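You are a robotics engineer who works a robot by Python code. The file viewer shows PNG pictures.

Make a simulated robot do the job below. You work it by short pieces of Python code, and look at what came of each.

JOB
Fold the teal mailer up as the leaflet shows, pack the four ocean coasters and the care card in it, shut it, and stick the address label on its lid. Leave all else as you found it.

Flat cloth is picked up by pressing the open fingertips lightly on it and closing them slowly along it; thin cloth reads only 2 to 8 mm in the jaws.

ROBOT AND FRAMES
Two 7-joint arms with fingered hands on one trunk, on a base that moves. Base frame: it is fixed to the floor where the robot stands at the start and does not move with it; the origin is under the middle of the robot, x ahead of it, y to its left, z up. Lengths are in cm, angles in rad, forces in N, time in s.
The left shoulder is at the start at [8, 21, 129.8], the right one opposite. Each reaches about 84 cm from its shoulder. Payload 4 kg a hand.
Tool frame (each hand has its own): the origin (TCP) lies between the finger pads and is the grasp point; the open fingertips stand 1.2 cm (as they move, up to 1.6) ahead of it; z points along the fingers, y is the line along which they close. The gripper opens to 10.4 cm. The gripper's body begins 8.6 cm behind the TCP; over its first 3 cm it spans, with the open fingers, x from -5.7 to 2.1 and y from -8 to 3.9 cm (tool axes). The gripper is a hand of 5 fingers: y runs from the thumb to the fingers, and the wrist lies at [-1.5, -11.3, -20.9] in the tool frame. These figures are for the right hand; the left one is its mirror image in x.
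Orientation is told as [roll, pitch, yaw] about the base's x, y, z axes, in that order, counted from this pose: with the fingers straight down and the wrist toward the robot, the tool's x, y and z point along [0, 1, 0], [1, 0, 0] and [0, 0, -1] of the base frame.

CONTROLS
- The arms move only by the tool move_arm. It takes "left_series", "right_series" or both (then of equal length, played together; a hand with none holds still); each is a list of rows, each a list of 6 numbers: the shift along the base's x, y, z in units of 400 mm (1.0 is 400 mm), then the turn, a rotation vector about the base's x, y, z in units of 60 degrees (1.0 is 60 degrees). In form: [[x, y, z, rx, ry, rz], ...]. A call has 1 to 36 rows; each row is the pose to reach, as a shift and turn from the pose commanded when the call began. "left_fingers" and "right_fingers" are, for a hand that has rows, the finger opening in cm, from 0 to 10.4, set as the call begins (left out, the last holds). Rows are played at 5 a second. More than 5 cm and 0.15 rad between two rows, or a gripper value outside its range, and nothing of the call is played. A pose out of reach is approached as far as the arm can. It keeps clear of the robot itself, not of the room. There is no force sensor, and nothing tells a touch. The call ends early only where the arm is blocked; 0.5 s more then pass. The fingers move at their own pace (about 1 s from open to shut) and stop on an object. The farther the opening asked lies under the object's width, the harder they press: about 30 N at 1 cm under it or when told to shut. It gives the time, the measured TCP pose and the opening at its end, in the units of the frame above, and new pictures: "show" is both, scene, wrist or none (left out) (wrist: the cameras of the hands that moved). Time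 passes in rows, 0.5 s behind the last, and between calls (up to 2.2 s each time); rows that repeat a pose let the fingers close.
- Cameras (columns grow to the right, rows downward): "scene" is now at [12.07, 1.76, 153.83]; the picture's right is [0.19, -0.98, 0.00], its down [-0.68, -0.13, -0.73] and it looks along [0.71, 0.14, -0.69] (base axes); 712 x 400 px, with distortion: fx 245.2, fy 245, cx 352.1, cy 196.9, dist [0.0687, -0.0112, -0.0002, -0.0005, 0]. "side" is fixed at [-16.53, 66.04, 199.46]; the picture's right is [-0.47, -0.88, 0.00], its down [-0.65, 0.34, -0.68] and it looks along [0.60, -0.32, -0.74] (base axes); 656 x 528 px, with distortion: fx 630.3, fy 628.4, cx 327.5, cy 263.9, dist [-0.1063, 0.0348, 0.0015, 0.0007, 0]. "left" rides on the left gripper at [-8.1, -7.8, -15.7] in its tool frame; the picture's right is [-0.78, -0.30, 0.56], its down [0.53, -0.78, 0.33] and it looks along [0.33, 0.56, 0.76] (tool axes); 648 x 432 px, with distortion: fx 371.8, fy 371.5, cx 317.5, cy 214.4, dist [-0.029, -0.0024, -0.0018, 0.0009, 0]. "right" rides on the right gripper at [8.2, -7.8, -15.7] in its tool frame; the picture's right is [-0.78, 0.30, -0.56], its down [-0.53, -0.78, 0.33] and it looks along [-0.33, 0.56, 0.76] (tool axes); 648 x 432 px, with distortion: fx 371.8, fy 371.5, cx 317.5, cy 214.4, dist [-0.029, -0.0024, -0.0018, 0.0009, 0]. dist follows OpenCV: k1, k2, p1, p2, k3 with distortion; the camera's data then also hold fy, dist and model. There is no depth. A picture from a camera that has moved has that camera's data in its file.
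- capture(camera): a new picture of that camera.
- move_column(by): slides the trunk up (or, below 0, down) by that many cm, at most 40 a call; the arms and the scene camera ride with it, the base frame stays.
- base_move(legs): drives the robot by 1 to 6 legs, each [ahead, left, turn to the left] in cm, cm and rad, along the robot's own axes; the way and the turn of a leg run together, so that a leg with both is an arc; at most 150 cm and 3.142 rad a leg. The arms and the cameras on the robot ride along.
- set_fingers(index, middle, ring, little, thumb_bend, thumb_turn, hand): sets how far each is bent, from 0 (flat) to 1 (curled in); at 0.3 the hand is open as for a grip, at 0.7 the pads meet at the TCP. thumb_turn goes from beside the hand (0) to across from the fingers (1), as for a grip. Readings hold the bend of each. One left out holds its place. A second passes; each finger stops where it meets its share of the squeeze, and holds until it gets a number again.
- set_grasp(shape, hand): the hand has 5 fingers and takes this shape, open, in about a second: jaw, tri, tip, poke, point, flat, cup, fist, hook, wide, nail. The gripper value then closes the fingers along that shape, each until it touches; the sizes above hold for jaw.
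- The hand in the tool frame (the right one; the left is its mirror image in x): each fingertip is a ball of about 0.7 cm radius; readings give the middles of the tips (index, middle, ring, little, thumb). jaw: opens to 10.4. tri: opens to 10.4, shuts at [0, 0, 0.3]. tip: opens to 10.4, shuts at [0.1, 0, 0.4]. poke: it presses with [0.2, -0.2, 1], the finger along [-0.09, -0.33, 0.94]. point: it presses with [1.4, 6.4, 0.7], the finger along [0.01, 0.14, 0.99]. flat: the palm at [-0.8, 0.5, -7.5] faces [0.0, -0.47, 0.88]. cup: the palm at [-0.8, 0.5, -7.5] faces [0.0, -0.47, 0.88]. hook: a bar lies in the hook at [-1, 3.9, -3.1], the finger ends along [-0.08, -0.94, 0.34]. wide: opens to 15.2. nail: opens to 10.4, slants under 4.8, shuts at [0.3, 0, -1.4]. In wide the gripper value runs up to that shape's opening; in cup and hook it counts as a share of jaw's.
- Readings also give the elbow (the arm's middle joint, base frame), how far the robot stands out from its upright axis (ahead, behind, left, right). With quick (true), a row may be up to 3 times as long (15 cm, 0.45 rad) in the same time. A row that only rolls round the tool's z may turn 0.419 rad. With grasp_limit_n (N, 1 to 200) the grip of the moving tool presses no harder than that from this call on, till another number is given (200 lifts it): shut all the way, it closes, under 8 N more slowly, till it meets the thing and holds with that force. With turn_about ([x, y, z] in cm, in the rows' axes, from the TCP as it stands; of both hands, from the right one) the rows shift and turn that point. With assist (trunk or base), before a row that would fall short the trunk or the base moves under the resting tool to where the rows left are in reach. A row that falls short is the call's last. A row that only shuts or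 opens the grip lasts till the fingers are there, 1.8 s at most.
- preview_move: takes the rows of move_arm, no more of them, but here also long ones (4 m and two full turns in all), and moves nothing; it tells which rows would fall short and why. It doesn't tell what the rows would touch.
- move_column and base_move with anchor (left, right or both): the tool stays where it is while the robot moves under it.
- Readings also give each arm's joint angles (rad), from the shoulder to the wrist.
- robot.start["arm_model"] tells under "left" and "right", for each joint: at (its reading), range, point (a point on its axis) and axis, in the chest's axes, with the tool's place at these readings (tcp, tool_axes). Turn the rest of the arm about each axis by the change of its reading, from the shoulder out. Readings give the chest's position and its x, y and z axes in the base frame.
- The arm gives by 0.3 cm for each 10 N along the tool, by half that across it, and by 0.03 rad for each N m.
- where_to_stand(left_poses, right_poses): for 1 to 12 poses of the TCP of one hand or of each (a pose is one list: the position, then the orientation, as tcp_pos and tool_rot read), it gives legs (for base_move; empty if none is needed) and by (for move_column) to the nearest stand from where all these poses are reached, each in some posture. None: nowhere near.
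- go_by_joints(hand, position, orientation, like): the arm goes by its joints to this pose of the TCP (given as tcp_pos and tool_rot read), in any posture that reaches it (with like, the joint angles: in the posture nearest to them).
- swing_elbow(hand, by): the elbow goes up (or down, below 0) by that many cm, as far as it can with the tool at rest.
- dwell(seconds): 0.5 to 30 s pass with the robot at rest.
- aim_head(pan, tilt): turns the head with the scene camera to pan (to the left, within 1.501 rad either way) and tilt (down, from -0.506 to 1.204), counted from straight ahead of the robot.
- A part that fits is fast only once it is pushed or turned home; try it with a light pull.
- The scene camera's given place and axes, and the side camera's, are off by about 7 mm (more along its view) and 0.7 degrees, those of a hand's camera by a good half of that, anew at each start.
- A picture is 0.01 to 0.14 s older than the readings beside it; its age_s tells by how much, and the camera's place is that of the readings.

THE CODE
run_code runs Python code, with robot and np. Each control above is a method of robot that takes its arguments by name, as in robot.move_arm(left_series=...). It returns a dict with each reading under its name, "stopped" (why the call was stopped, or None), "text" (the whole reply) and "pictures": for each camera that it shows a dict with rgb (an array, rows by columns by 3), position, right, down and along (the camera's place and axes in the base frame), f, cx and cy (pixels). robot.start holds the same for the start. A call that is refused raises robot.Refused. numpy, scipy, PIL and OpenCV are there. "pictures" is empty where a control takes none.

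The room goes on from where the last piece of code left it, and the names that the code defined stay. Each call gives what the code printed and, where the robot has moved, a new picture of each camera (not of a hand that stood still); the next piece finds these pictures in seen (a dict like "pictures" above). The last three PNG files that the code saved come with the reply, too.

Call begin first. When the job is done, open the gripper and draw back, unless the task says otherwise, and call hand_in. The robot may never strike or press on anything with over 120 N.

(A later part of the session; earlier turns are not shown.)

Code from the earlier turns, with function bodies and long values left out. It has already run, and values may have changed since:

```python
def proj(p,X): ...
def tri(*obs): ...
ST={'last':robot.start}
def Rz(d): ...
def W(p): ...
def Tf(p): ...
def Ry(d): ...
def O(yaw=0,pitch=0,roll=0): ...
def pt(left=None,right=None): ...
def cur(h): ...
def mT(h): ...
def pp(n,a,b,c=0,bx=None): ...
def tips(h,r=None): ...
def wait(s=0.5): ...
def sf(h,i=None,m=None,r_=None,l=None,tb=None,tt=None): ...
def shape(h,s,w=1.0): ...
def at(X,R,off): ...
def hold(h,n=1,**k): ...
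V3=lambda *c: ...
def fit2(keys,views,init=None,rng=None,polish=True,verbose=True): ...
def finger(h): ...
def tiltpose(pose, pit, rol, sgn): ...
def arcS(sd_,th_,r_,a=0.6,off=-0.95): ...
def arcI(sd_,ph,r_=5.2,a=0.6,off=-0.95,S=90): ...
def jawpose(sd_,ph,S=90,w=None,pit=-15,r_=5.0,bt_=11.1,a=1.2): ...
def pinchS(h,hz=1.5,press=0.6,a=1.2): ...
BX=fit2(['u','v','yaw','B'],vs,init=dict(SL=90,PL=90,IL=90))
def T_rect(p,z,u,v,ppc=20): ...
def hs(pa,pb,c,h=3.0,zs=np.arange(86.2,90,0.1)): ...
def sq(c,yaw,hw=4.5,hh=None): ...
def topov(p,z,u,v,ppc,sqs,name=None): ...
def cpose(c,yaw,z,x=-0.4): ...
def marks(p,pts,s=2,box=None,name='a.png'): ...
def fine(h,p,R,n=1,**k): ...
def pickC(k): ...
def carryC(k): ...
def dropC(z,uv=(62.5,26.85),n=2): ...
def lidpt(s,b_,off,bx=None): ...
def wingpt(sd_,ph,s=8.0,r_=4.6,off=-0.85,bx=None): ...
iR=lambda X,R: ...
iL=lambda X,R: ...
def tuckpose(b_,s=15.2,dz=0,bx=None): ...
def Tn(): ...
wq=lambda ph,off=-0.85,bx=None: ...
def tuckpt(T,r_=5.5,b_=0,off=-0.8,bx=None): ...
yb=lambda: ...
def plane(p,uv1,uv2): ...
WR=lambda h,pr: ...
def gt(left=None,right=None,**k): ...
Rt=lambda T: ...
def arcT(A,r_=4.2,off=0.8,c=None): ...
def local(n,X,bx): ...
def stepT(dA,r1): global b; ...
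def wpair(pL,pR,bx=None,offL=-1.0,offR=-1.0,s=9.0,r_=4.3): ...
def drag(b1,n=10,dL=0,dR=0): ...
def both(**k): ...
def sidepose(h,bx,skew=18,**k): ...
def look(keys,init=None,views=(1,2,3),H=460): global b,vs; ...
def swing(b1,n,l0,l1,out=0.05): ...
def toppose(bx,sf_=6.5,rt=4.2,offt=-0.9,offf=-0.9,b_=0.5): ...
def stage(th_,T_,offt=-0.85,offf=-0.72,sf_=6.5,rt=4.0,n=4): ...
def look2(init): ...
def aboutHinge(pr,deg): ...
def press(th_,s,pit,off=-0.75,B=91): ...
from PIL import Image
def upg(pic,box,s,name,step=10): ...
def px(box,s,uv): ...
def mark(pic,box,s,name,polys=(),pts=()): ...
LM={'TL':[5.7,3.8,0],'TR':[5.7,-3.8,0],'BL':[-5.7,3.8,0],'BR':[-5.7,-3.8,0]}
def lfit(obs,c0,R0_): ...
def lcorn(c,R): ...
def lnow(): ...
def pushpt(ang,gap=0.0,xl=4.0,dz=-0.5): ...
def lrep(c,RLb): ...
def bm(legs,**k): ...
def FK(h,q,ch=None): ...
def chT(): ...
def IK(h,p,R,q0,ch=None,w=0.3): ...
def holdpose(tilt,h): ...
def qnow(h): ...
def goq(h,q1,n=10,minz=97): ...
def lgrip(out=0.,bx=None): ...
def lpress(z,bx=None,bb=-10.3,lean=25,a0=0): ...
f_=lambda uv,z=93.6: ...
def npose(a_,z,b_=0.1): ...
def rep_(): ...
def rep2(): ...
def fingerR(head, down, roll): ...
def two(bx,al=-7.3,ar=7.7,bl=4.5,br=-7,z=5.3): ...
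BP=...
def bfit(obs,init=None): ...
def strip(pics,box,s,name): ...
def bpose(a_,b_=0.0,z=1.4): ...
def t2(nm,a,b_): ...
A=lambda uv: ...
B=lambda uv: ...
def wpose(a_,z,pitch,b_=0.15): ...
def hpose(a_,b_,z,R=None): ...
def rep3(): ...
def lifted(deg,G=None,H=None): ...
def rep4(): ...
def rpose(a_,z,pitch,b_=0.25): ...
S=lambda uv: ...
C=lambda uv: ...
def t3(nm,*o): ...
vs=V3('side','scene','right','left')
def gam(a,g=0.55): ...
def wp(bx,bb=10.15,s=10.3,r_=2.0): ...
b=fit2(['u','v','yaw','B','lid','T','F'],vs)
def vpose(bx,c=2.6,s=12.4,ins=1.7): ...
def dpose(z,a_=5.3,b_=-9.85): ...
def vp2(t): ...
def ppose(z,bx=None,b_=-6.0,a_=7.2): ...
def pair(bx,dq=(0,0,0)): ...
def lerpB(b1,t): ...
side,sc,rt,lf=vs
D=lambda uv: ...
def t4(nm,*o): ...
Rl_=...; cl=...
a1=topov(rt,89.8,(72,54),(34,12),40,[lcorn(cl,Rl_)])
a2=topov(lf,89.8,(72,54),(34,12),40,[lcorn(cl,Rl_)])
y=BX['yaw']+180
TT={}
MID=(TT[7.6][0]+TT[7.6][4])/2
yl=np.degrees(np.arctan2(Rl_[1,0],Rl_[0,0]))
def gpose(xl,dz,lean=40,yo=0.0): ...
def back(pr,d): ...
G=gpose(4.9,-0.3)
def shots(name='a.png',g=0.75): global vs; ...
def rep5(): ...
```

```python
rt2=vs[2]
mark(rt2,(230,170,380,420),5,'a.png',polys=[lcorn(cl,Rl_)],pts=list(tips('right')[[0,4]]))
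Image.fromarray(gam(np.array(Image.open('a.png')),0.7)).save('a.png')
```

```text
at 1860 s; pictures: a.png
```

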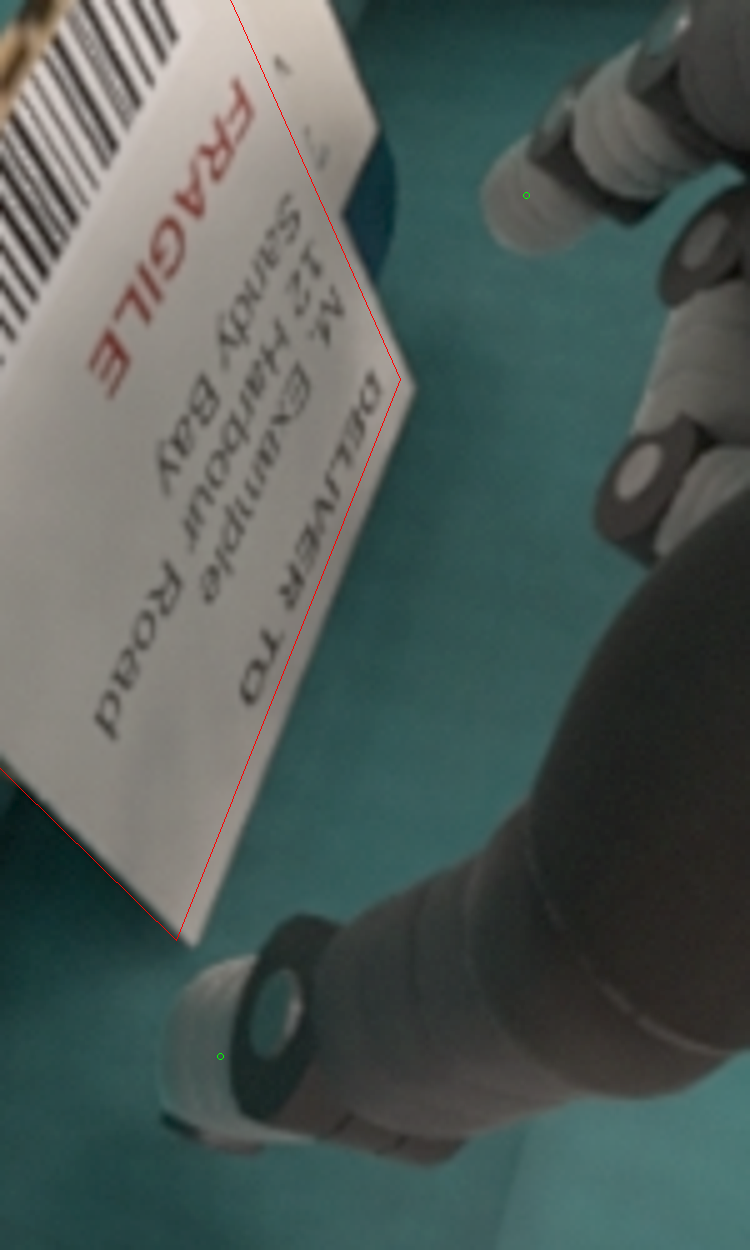

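```python
B5=lambda uv:px((230,170),5,uv)
cl,Rl_=lfit([(rt,'BL',D((733,602))),(lf,'BL',D((1033,265))),(rt,'BR',D((606,836))),(lf,'BR',D((989,122))),(rt,'TL',D((1039,803))),(lf,'TL',D((769,442))),(lf,'TR',D((749,299))),(rt2,'TL',B5((416,388))),(rt2,'TR',B5((194,948)))],cl,Rl_)
print(cl,Rl_.round(3))
G=gpose(4.95,-0.3)
gt(right=[(G[0]+[-0.6,0,1.6],G[1])],step=0.5,quiet=True)
fine('right',*G,step=0.3)
shots();rep5()
```

```text
label fit rms 0.105
[64.31 21.26 89.56] [[ 1.   -0.03 -0.01]
 [ 0.03  1.   -0.01]
 [ 0.01  0.01  1.  ]]
fine right [69.   21.34 89.55] want [69.01 21.42 89.55]
w 8.65 idx [ 4.88  5.04 -0.41] th [ 4.89 -5.25 -0.24] err [ 0.06 -0.17  0.07]
at 1864 s; pictures: scene, right, side, a.png
```

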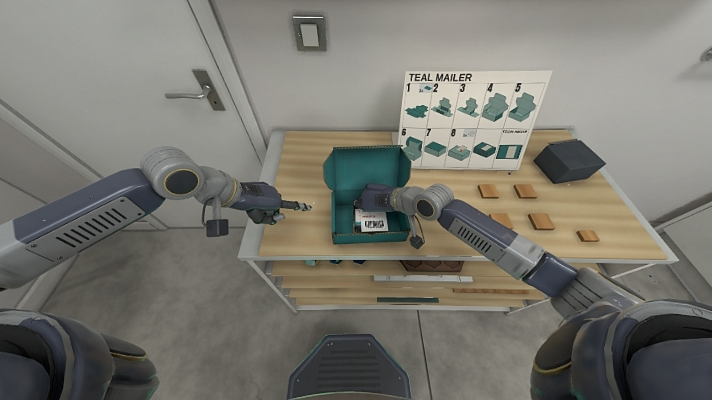

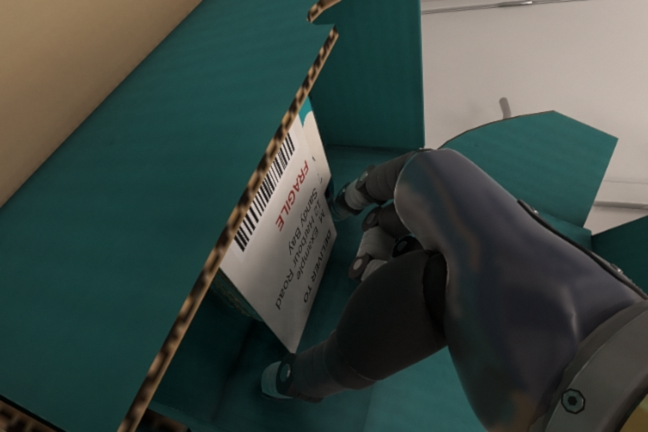

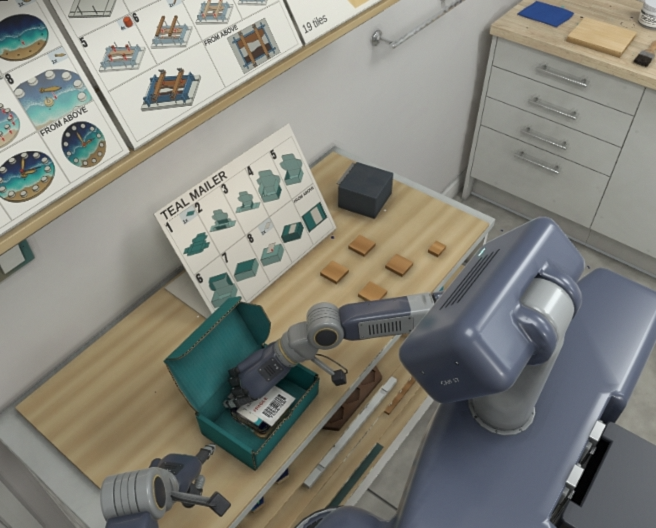

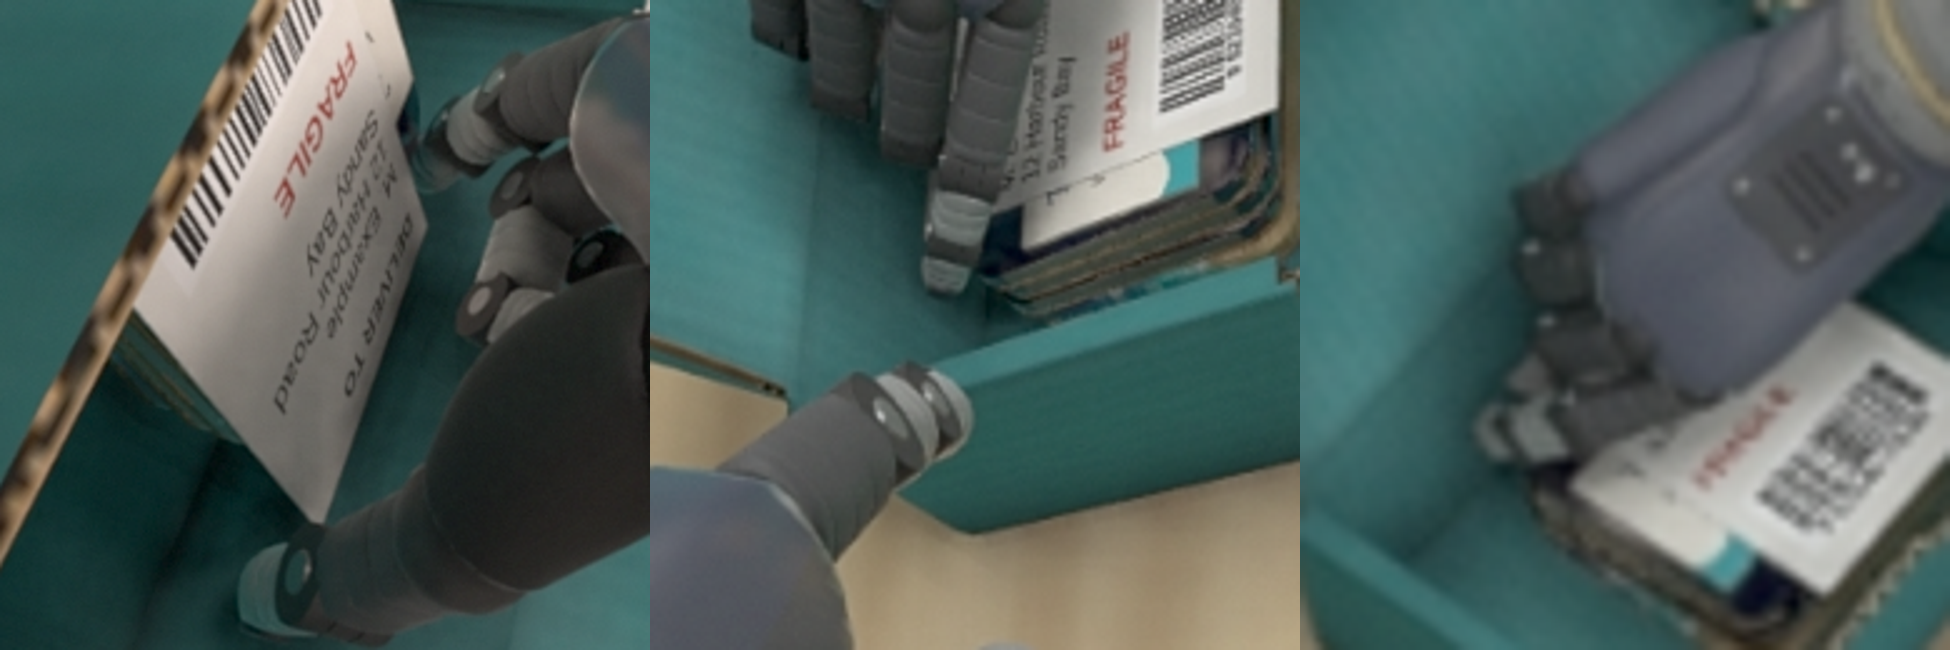

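```python
pr,Rr=cur('right');gt(right=[(pr+[0.1,0.05,0.03],Rr)],quiet=True)
v0=V3('right')[0]
hold('right',8,rf=7.0,grasp_limit_n=3,quiet=True);wait(0.5)
shots();rep5();print(ST['last']['right_fingertips'])
```

```text
w 7.07 idx [ 5.06  4.11 -0.42] th [ 4.96 -4.45 -0.15] err [ 0.08 -0.29  0.05]
[[0.01, 4.23, 0.41], [-0.96, -0.35, -4.72], [-2.46, -0.74, -5.56], [-3.72, -0.95, -6.13], [0.02, -4.34, 0.23]]
at 1867 s; pictures: scene, right, side, a.png
```

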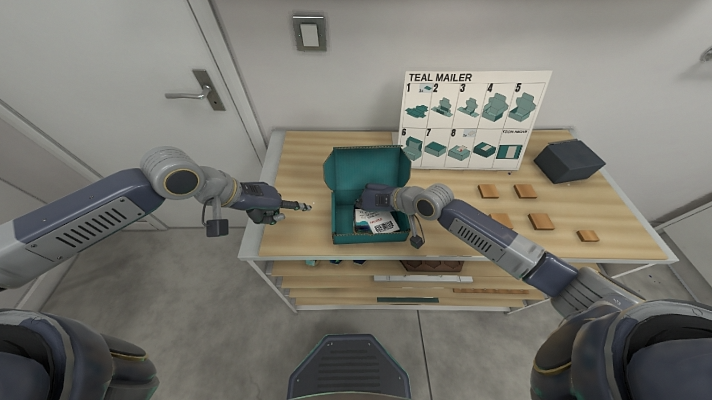

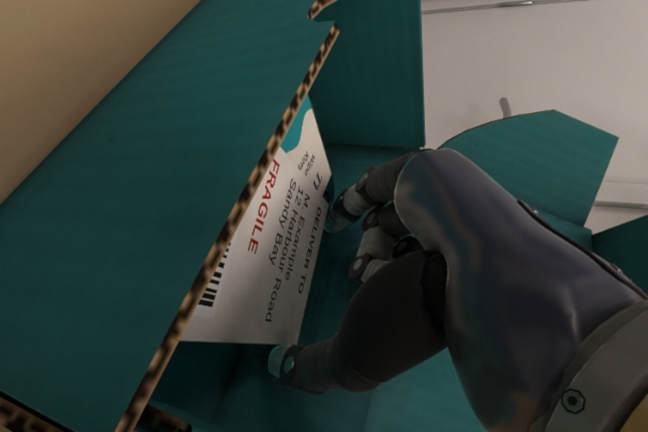

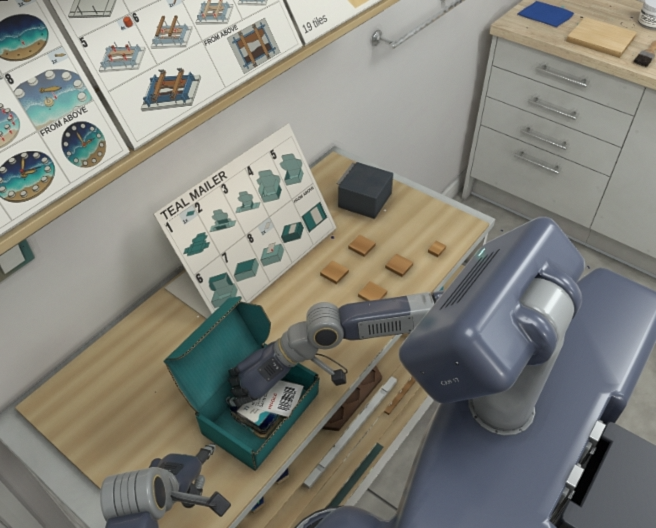

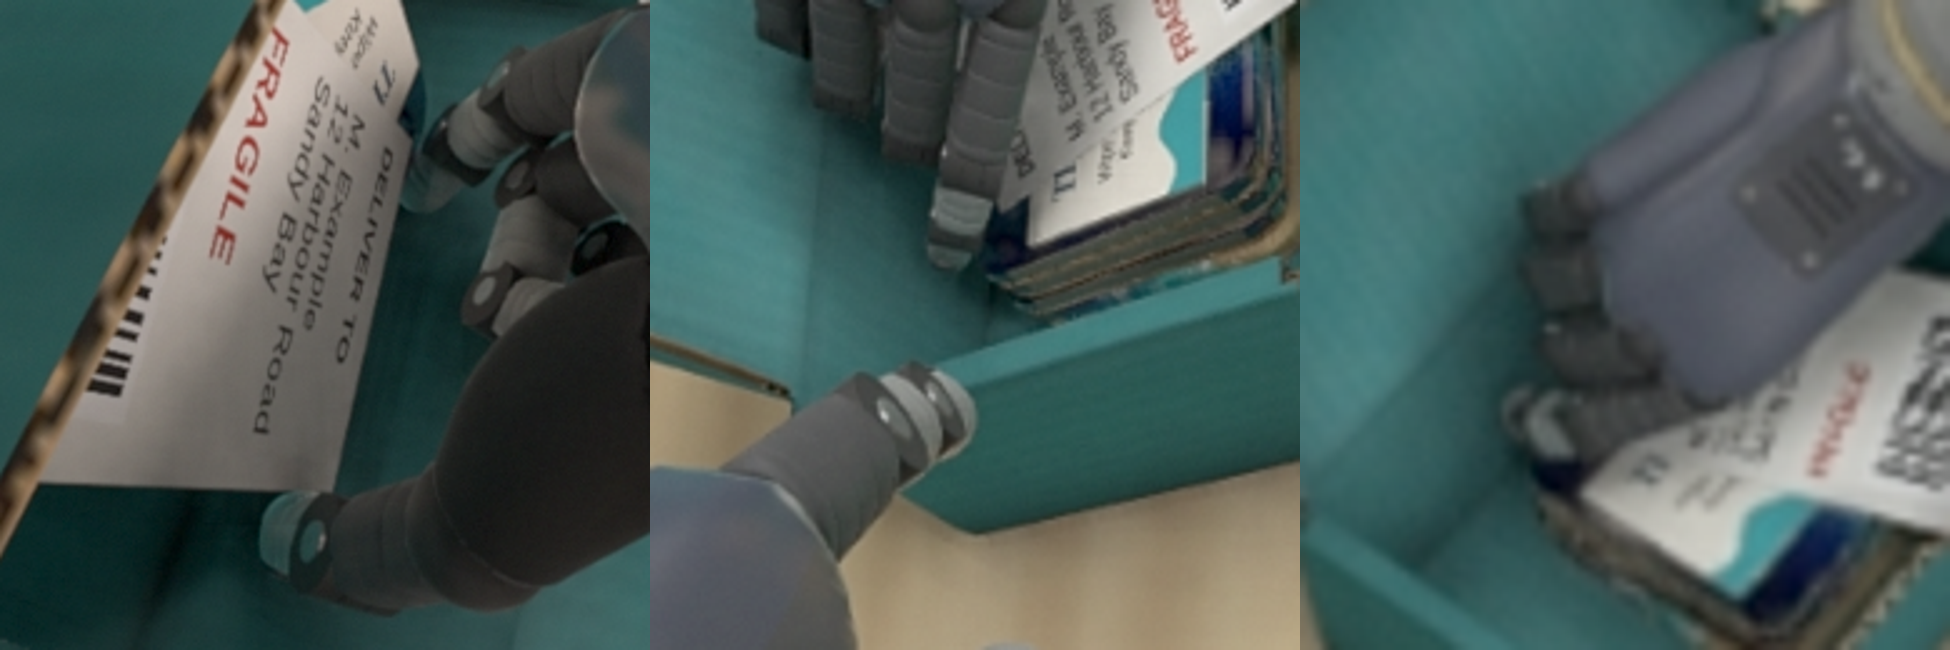

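```python
hold('right',4,rf=9.2,quiet=True)
pr,Rr=cur('right');gt(right=[(pr+[0,-0.2,1.2],Rr),(pr+[-0.5,-0.2,3],Rr),(pr+[-4,0,9],Rr)],step=0.5,quiet=True)
gt(right=[((61,17,101),O(92,0))],left=[iL(pp('base',3,-12,15),O(-80,0))],step=2,quiet=True)
vs=V3('side','scene','right','left');side,sc,rt,lf=vs
Image.fromarray(rt['rgb']).crop((120,130,420,400)).resize((1200,1080),Image.BICUBIC).save('b.png')
Image.fromarray(lf['rgb']).crop((200,0,420,200)).resize((1100,1000),Image.BICUBIC).save('c.png')
```

```text
at 1875 s; pictures: scene, right, left, side, b.png, c.png
```

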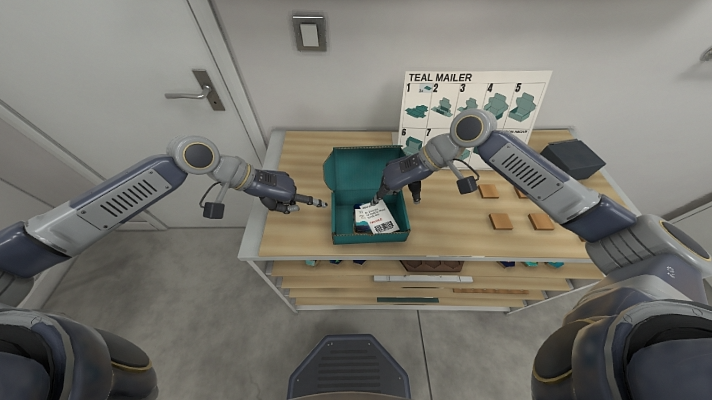

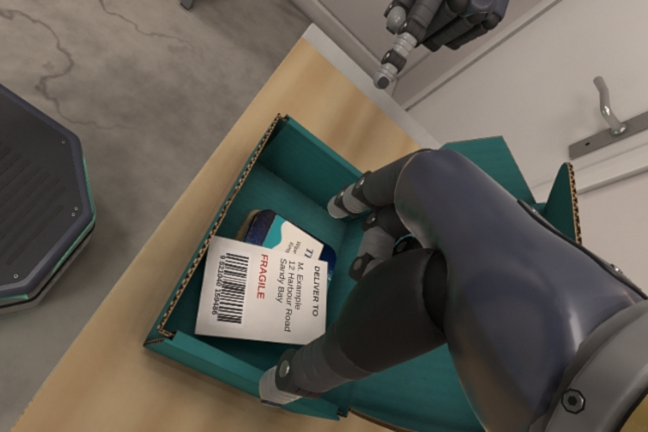

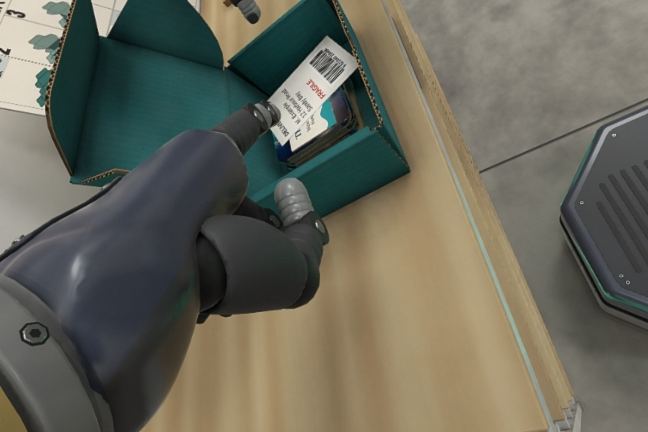

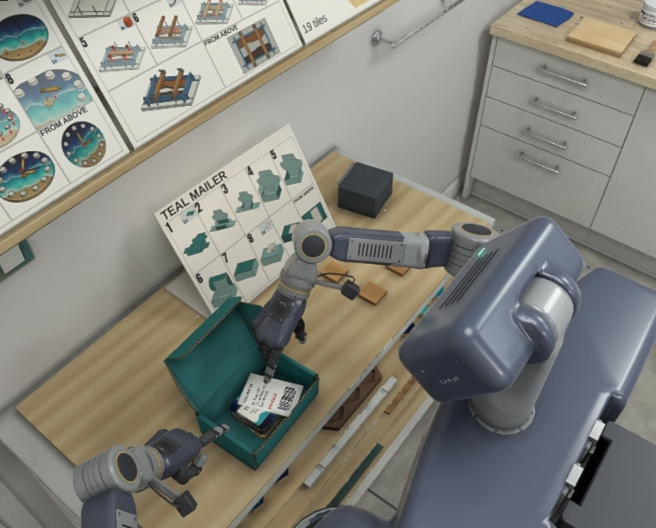

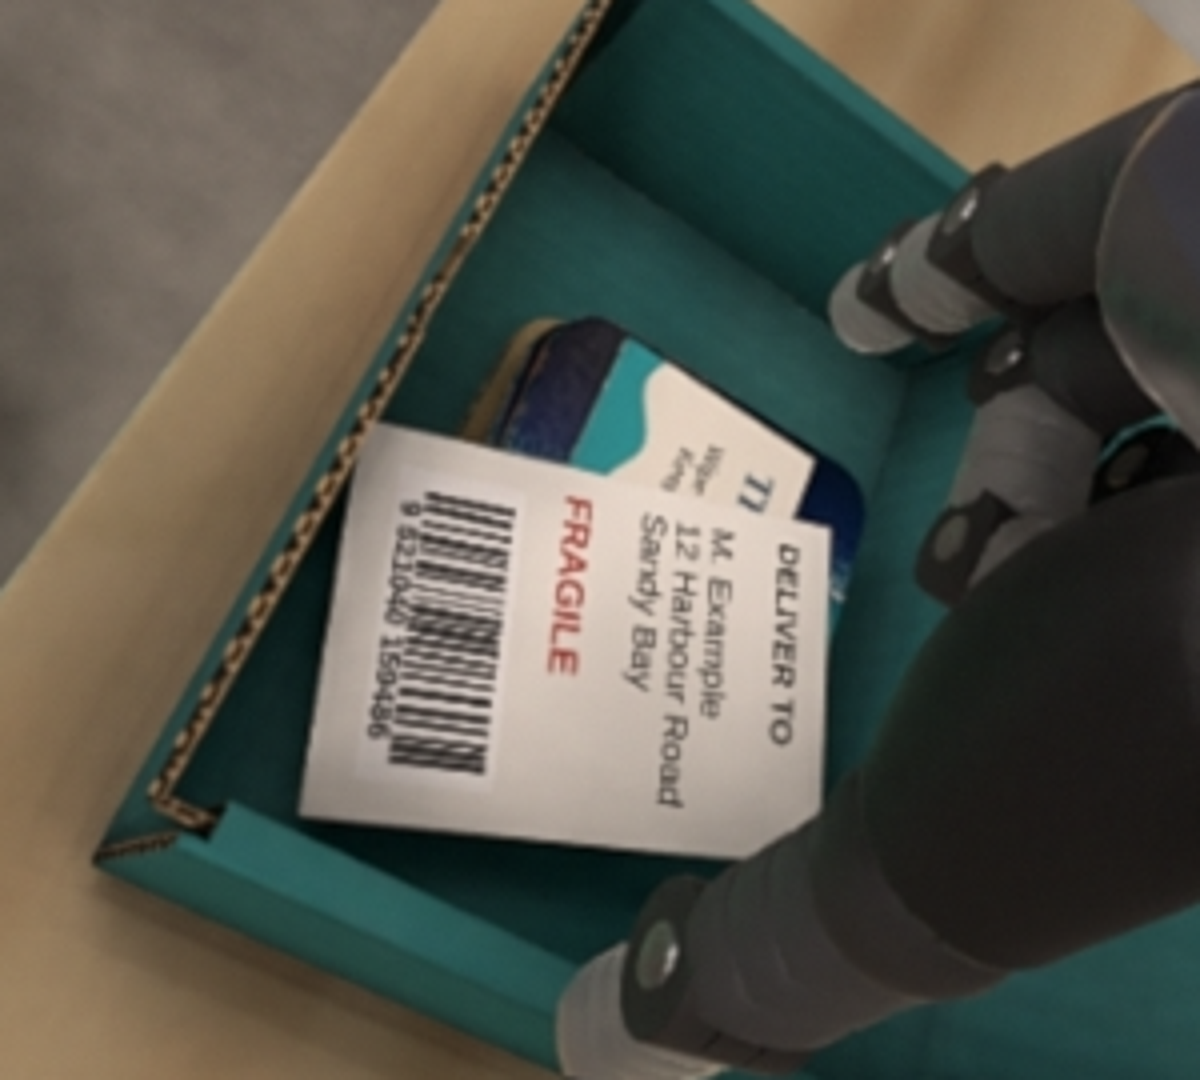

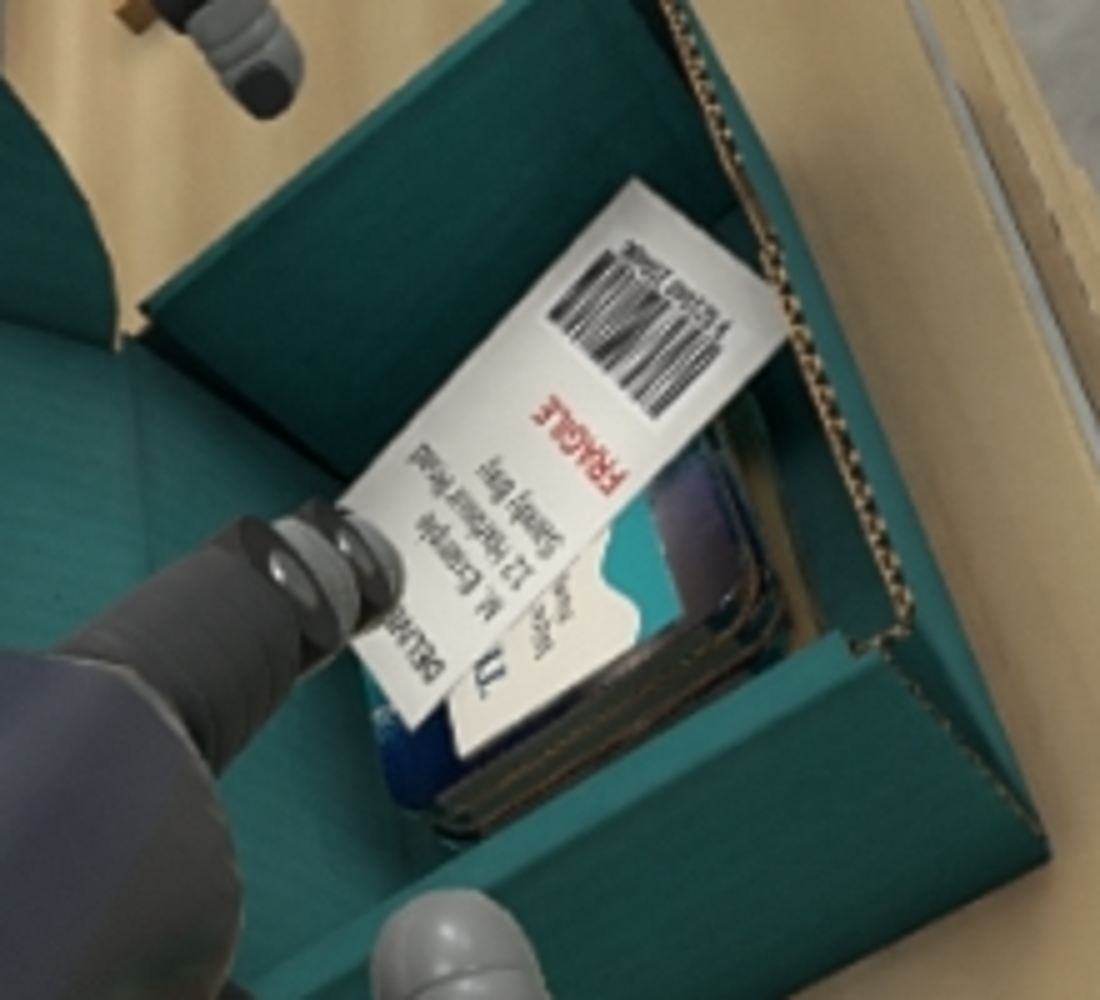

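```python
A=lambda uv:px((120,130),4,uv);Bb=lambda uv:px((200,0),5,uv)
cl,Rl_=lfit([(rt,'BR',A((299,815))),(lf,'BR',Bb((635,178))),(rt,'TL',A((830,527))),(lf,'TL',Bb((413,731))),(rt,'BL',A((366,419))),(lf,'TR',Bb((315,525)))][:5],cl,Rz(22)@Rl_)
yl=np.degrees(np.arctan2(Rl_[1,0],Rl_[0,0]));print(cl,local('base',cl,BX),yl-y,Rl_[:,2].round(3))
for X in lcorn(cl,Rl_): print(local('base',X,BX))
t4('card FL',(rt,A((628,336))),(lf,Bb((684,619))));t4('card RL',(rt,A((815,457))),(lf,Bb((461,758))))
a1=topov(rt,89.5,(72,54),(34,11),40,[lcorn(cl,Rl_)]);a2=topov(lf,89.5,(72,54),(34,11),40,[lcorn(cl,Rl_)])
Image.fromarray(np.hstack([np.array(a1),np.array(a2)])).save('a.png')
```

```text
label fit rms 0.159
[63.32 19.59 89.48] [0.05 3.14 3.13] 19.033390929205602 [ 0.07 -0.05  1.  ]
[-4.11 -2.3   3.17]
[-6.56  4.87  2.6 ]
[4.21 8.59 3.08]
[6.66 1.41 3.65]
card FL [60.71 26.36 89.48] [ 2.39 -3.73  3.13] [0.15, 0.15]
card RL [66.16 26.56 89.54] [-3.06 -3.71  3.19] [0.16, 0.16]
at 1875 s; pictures: a.png
```

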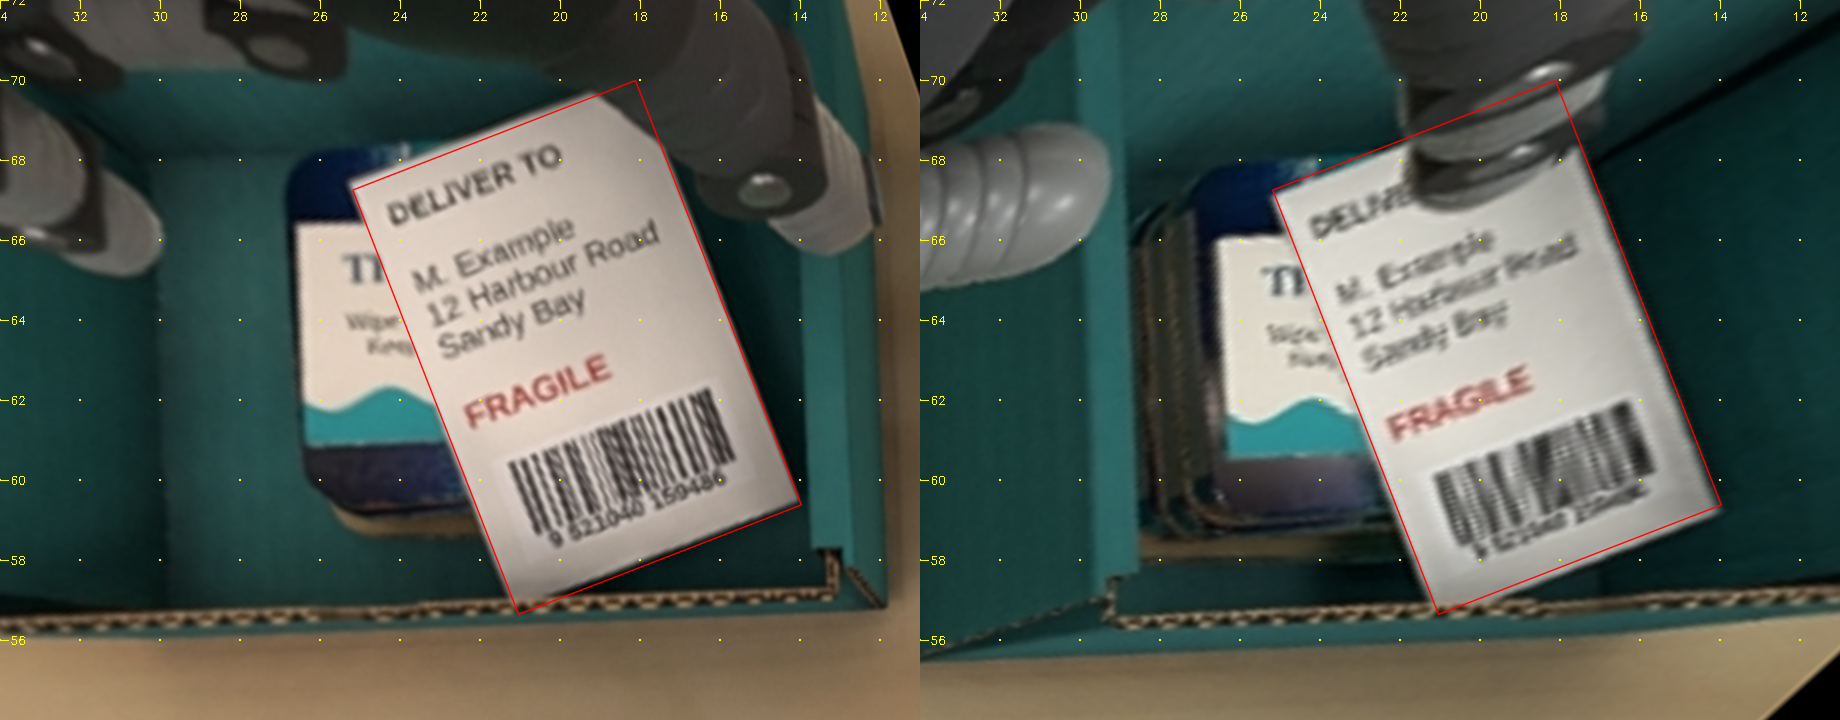

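```python
gt(right=[((58,2,105),O(70,-5)),((54,-18,108),O(35,-10))],left=[iL(pp('base',6,-14,17),O(-70,0))]*2,step=3,quiet=True)
print(shape('left','tri'))
TL_={}
for w in(7.6,8.6):
    hold('left',4,lf=w,grasp_limit_n=200,quiet=True);r=wait(0.5);TL_[w]=np.array(r['left_fingertips']);print(w,r['left_gripper_width'],TL_[w].tolist())
bm([[0,-16,0]],anchor='left')
vs=V3('side','scene','right','left')
print(Tf(ST['last']['left_elbow']),Tf(ST['last']['right_elbow']))
```

```text
[[-0.87  5.87  0.37]
 [ 0.86  5.86  0.41]
 [ 2.45 -0.72 -5.59]
 [ 3.71 -0.76 -6.23]
 [-0.05 -5.88  0.17]]
7.6 7.61 [[-0.9, 4.46, 0.46], [0.88, 4.55, 0.38], [2.5, -0.63, -5.43], [3.58, -0.84, -6.05], [-0.01, -4.6, 0.36]]
8.6 8.59 [[-0.95, 4.96, 0.46], [0.96, 4.93, 0.39], [2.5, -0.63, -5.43], [3.58, -0.84, -6.05], [0.0, -5.1, 0.34]]
None [16.2 12.9  0. ] -0.1 [ 53.7 -34.4 108.1] [ 54.6  45.7 100.9]
[ 22.61  62.22 119.99] [ 16.55 -34.29 115.05]
at 1889 s; pictures: scene, right, left, side
```

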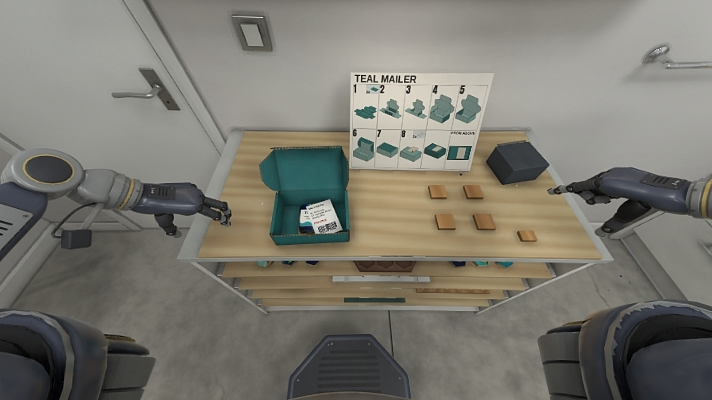

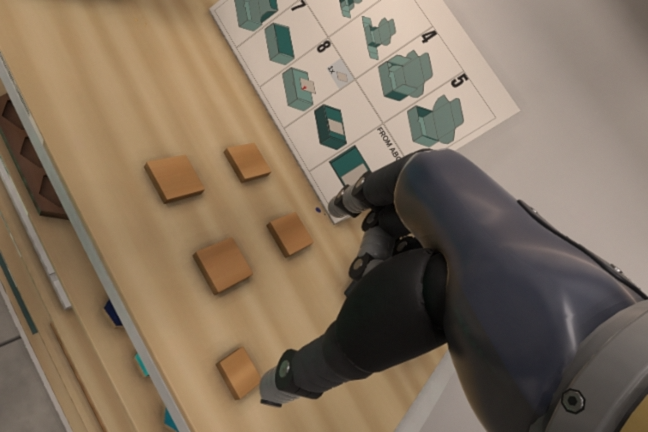

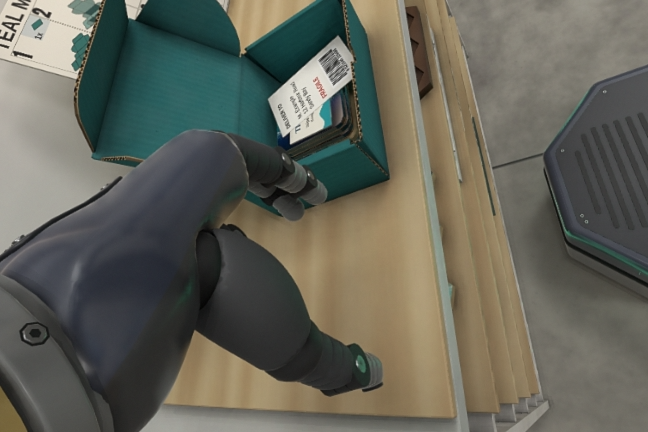

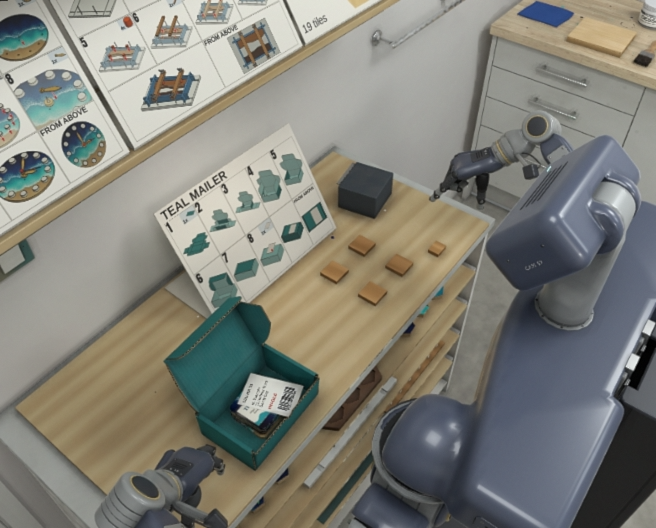

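```python
import linecache
print(BX)
print(mT('left'))
```

```text
{'u': 63.25, 'v': 22.73, 'yaw': -177.69, 'z': 86.35, 'T': 78.28, 'B': 80.83, 'lid': -15.93, 'pitch': 0, 'roll': 0, 'wL': 68.91, 'eBL': 97.73, 'F': 88.83, 'wR': 71.59, 'eBR': 90.5, 'eFR': 95.4, 'eFL': 96.55, 'SL': 90, 'PL': 90, 'SR': 90, 'PR': 90, 'IR': 90, 'IL': 90}
(array([ 54.56,  45.73, 100.91]), array([[ 0.94,  0.34,  0.  ],
       [ 0.34, -0.94, -0.  ],
       [ 0.  ,  0.  , -1.  ]]))
at 1889 s; pictures: none, as the robot has not moved
```

```python
vs=V3('side','scene','right','left')
for i,n in enumerate(('side','scene','right','left')):
    print(n,vs[i]['rgb'].shape,Tf(vs[i]['position']).round(1))
ims=[np.array(Image.fromarray(gam(vs[i]['rgb'],0.8)).resize((972,int(972*vs[i]['rgb'].shape[0]/vs[i]['rgb'].shape[1])),Image.BICUBIC)) for i in (0,1,3)]
Image.fromarray(ims[0]).save('a.png');Image.fromarray(ims[1]).save('b.png');Image.fromarray(ims[2]).save('c.png')
print(LM,cl,yl,TL_)
```

```text
side (528, 656, 3) [ 13.9  66.1 199.1]
scene (400, 712, 3) [ 26.9  12.  152.3]
right (432, 648, 3) [ 40.4 -33.7 122.8]
left (432, 648, 3) [ 44.6  50.8 116.7]
{'TL': [5.7, 3.8, 0], 'TR': [5.7, -3.8, 0], 'BL': [-5.7, 3.8, 0], 'BR': [-5.7, -3.8, 0]} [63.32 19.59 89.48] 21.343390929205604 {7.6: array([[-0.9 ,  4.46,  0.46],
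       [ 0.88,  4.55,  0.38],
       [ 2.5 , -0.63, -5.43],
       [ 3.58, -0.84, -6.05],
       [-0.01, -4.6 ,  0.36]]), 8.6: array([[-0.95,  4.96,  0.46],
       [ 0.96,  4.93,  0.39],
       [ 2.5 , -0.63, -5.43],
       [ 3.58, -0.84, -6.05],
       [ 0.  , -5.1 ,  0.34]])}
at 1889 s; pictures: a.png, b.png, c.png
```

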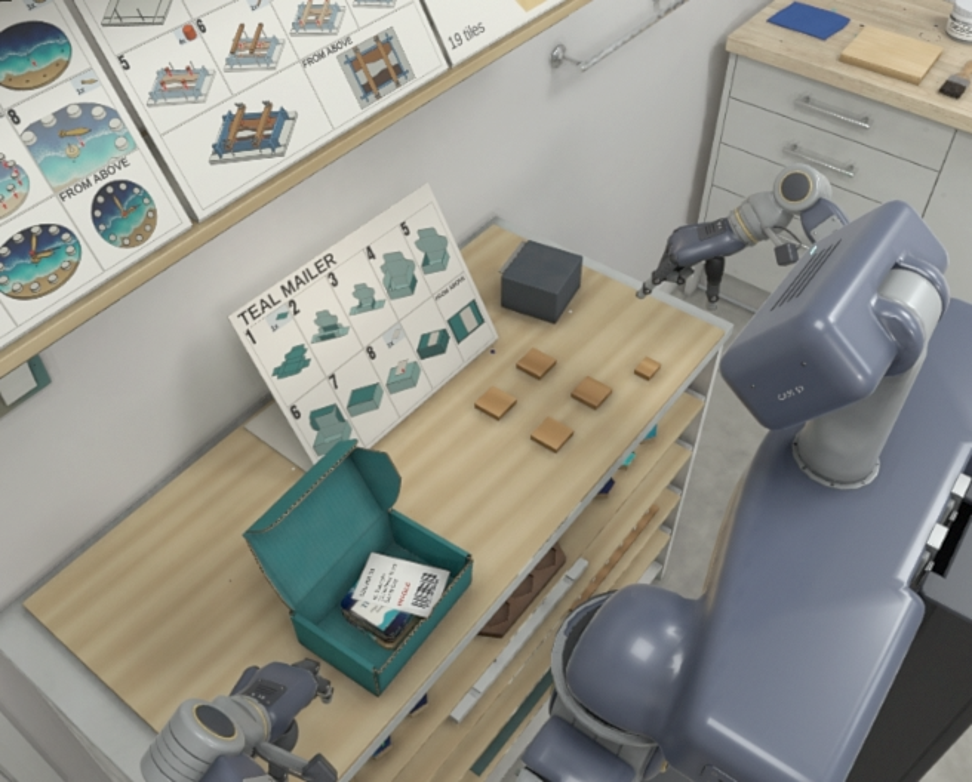

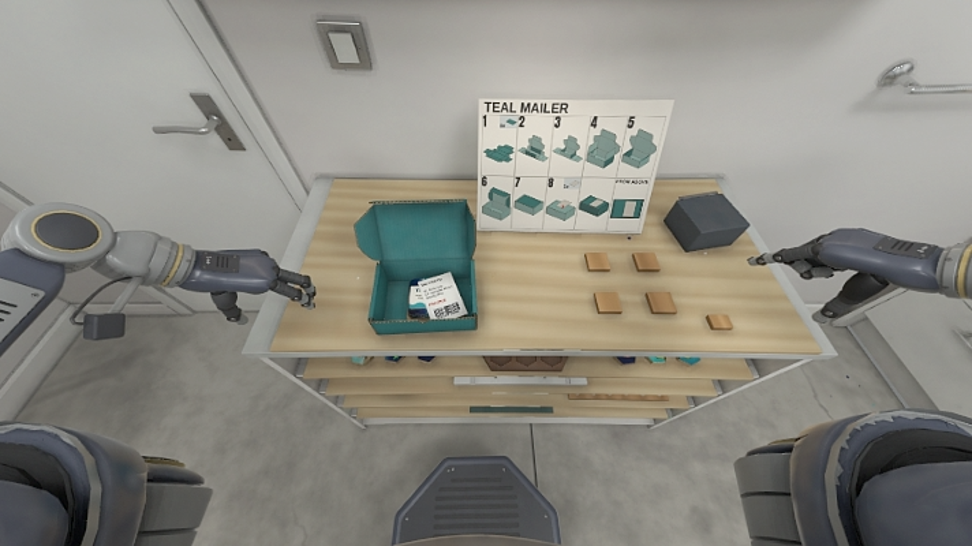

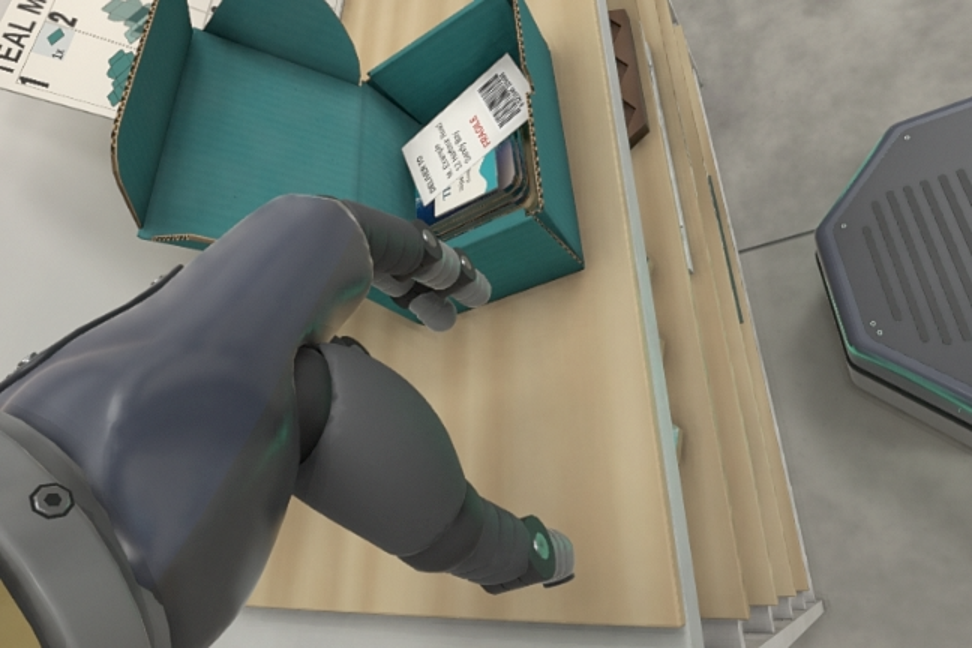

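```python
b=fit2(['u','v','yaw'],vs)
print(BP.keys())
Rl0=Rz(yl)
C=lcorn(np.array(cl),Rl0)
bxs={'left':(240,10,400,170),'scene':(265,175,365,255),'side':(210,350,330,450)}
ims=[]
for i,k in((3,'left'),(1,'scene'),(0,'side')):
    bb=np.array(bxs[k]);s=640/(bb[3]-bb[1])
    mark(vs[i],bb,s,'t.png',polys=[C],pts=[pp('base',*BP[q]) for q in BP]);ims.append(np.array(Image.open('t.png')));print(k,bb,s)
Image.fromarray(ims[0]).save('a.png');Image.fromarray(ims[1]).save('b.png');Image.fromarray(ims[2]).save('c.png')
```

```text
{'u': 63.13, 'v': 22.91, 'yaw': -177.67} score 474
dict_keys(['RLt', 'RRt', 'FLt', 'FRt', 'FLb', 'FRb', 'RLb', 'RRb'])
left [240  10 400 170] 4.0
scene [265 175 365 255] 8.0
side [210 350 330 450] 6.4
at 1889 s; pictures: a.png, b.png, c.png
```

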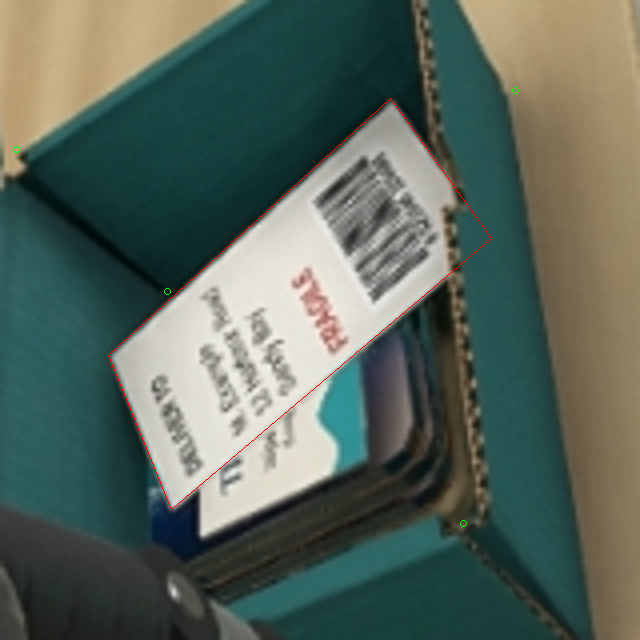

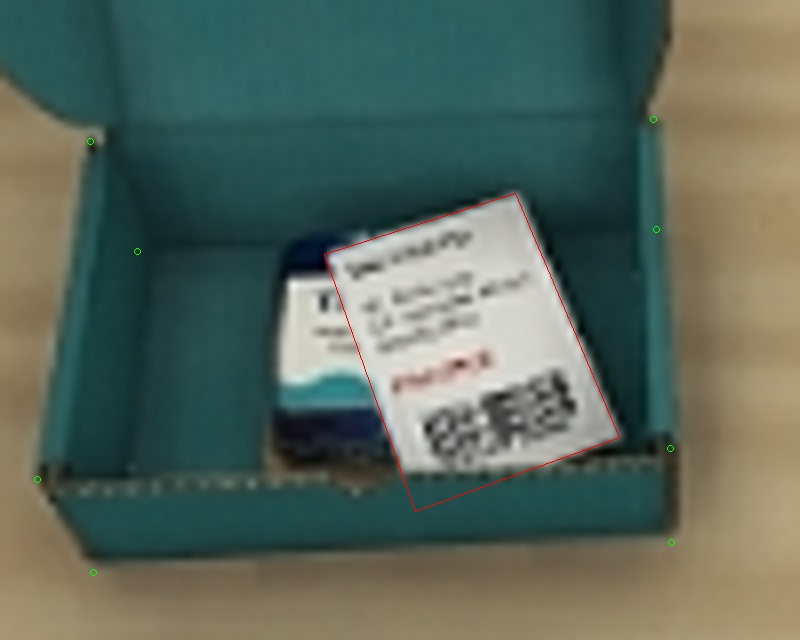

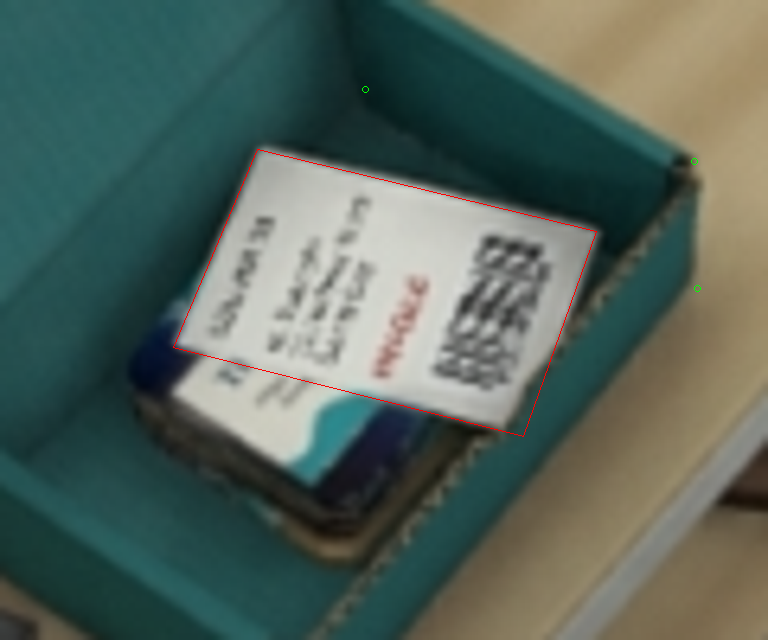

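```python
r=sf('left',tb=0.15);r=wait(0.7);print(r['left_fingertips'],r['left_bend'])
FT=np.array(r['left_fingertips']);fm=(FT[0]+FT[1])/2
cl=np.array([63.27,19.65,89.5]);Rl_=Rz(yl)
def LP(x,y,z=0): return cl+Rl_@np.array([x,y,z],float)
Rg=O(yl-90,0)
p1=at(LP(0,-3.8-0.7-0.45,9),Rg,fm);print(p1[0])
gt(left=[((54.6,45.7,104),O(-70,0)),(p1[0]+[0,0,5],Rg),p1])
vs=V3('side','scene','right','left')
Image.fromarray(gam(vs[3]['rgb'],.8)).resize((972,648),Image.BICUBIC).save('a.png')
print(((tips('left')-cl)@Rl_).round(2))
```

```text
[[-0.95, 4.96, 0.46], [0.96, 4.93, 0.39], [2.5, -0.63, -5.43], [3.58, -0.84, -6.05], [0.35, -7.09, -0.43]] [0.37, 0.37, 0.95, 0.96, 0.15, 0.98]
[63.27 19.64 98.92]
  left tcpT [63.33 19.55 99.02] err [ 0.06 -0.09  0.09] rerr° [-0.  -0.1 -0.2] w 10.74 q [ 0.79  1.33 -1.66  1.68  1.55 -0.89 -0.38] elbT [ 44.  56. 121.]
[[-0.95 -5.07  9.06]
 [ 0.96 -5.04  9.14]
 [ 2.51  0.52 14.95]
 [ 3.59  0.72 15.57]
 [ 0.39  6.98  9.94]]
at 1894 s; pictures: scene, left, side, a.png
```

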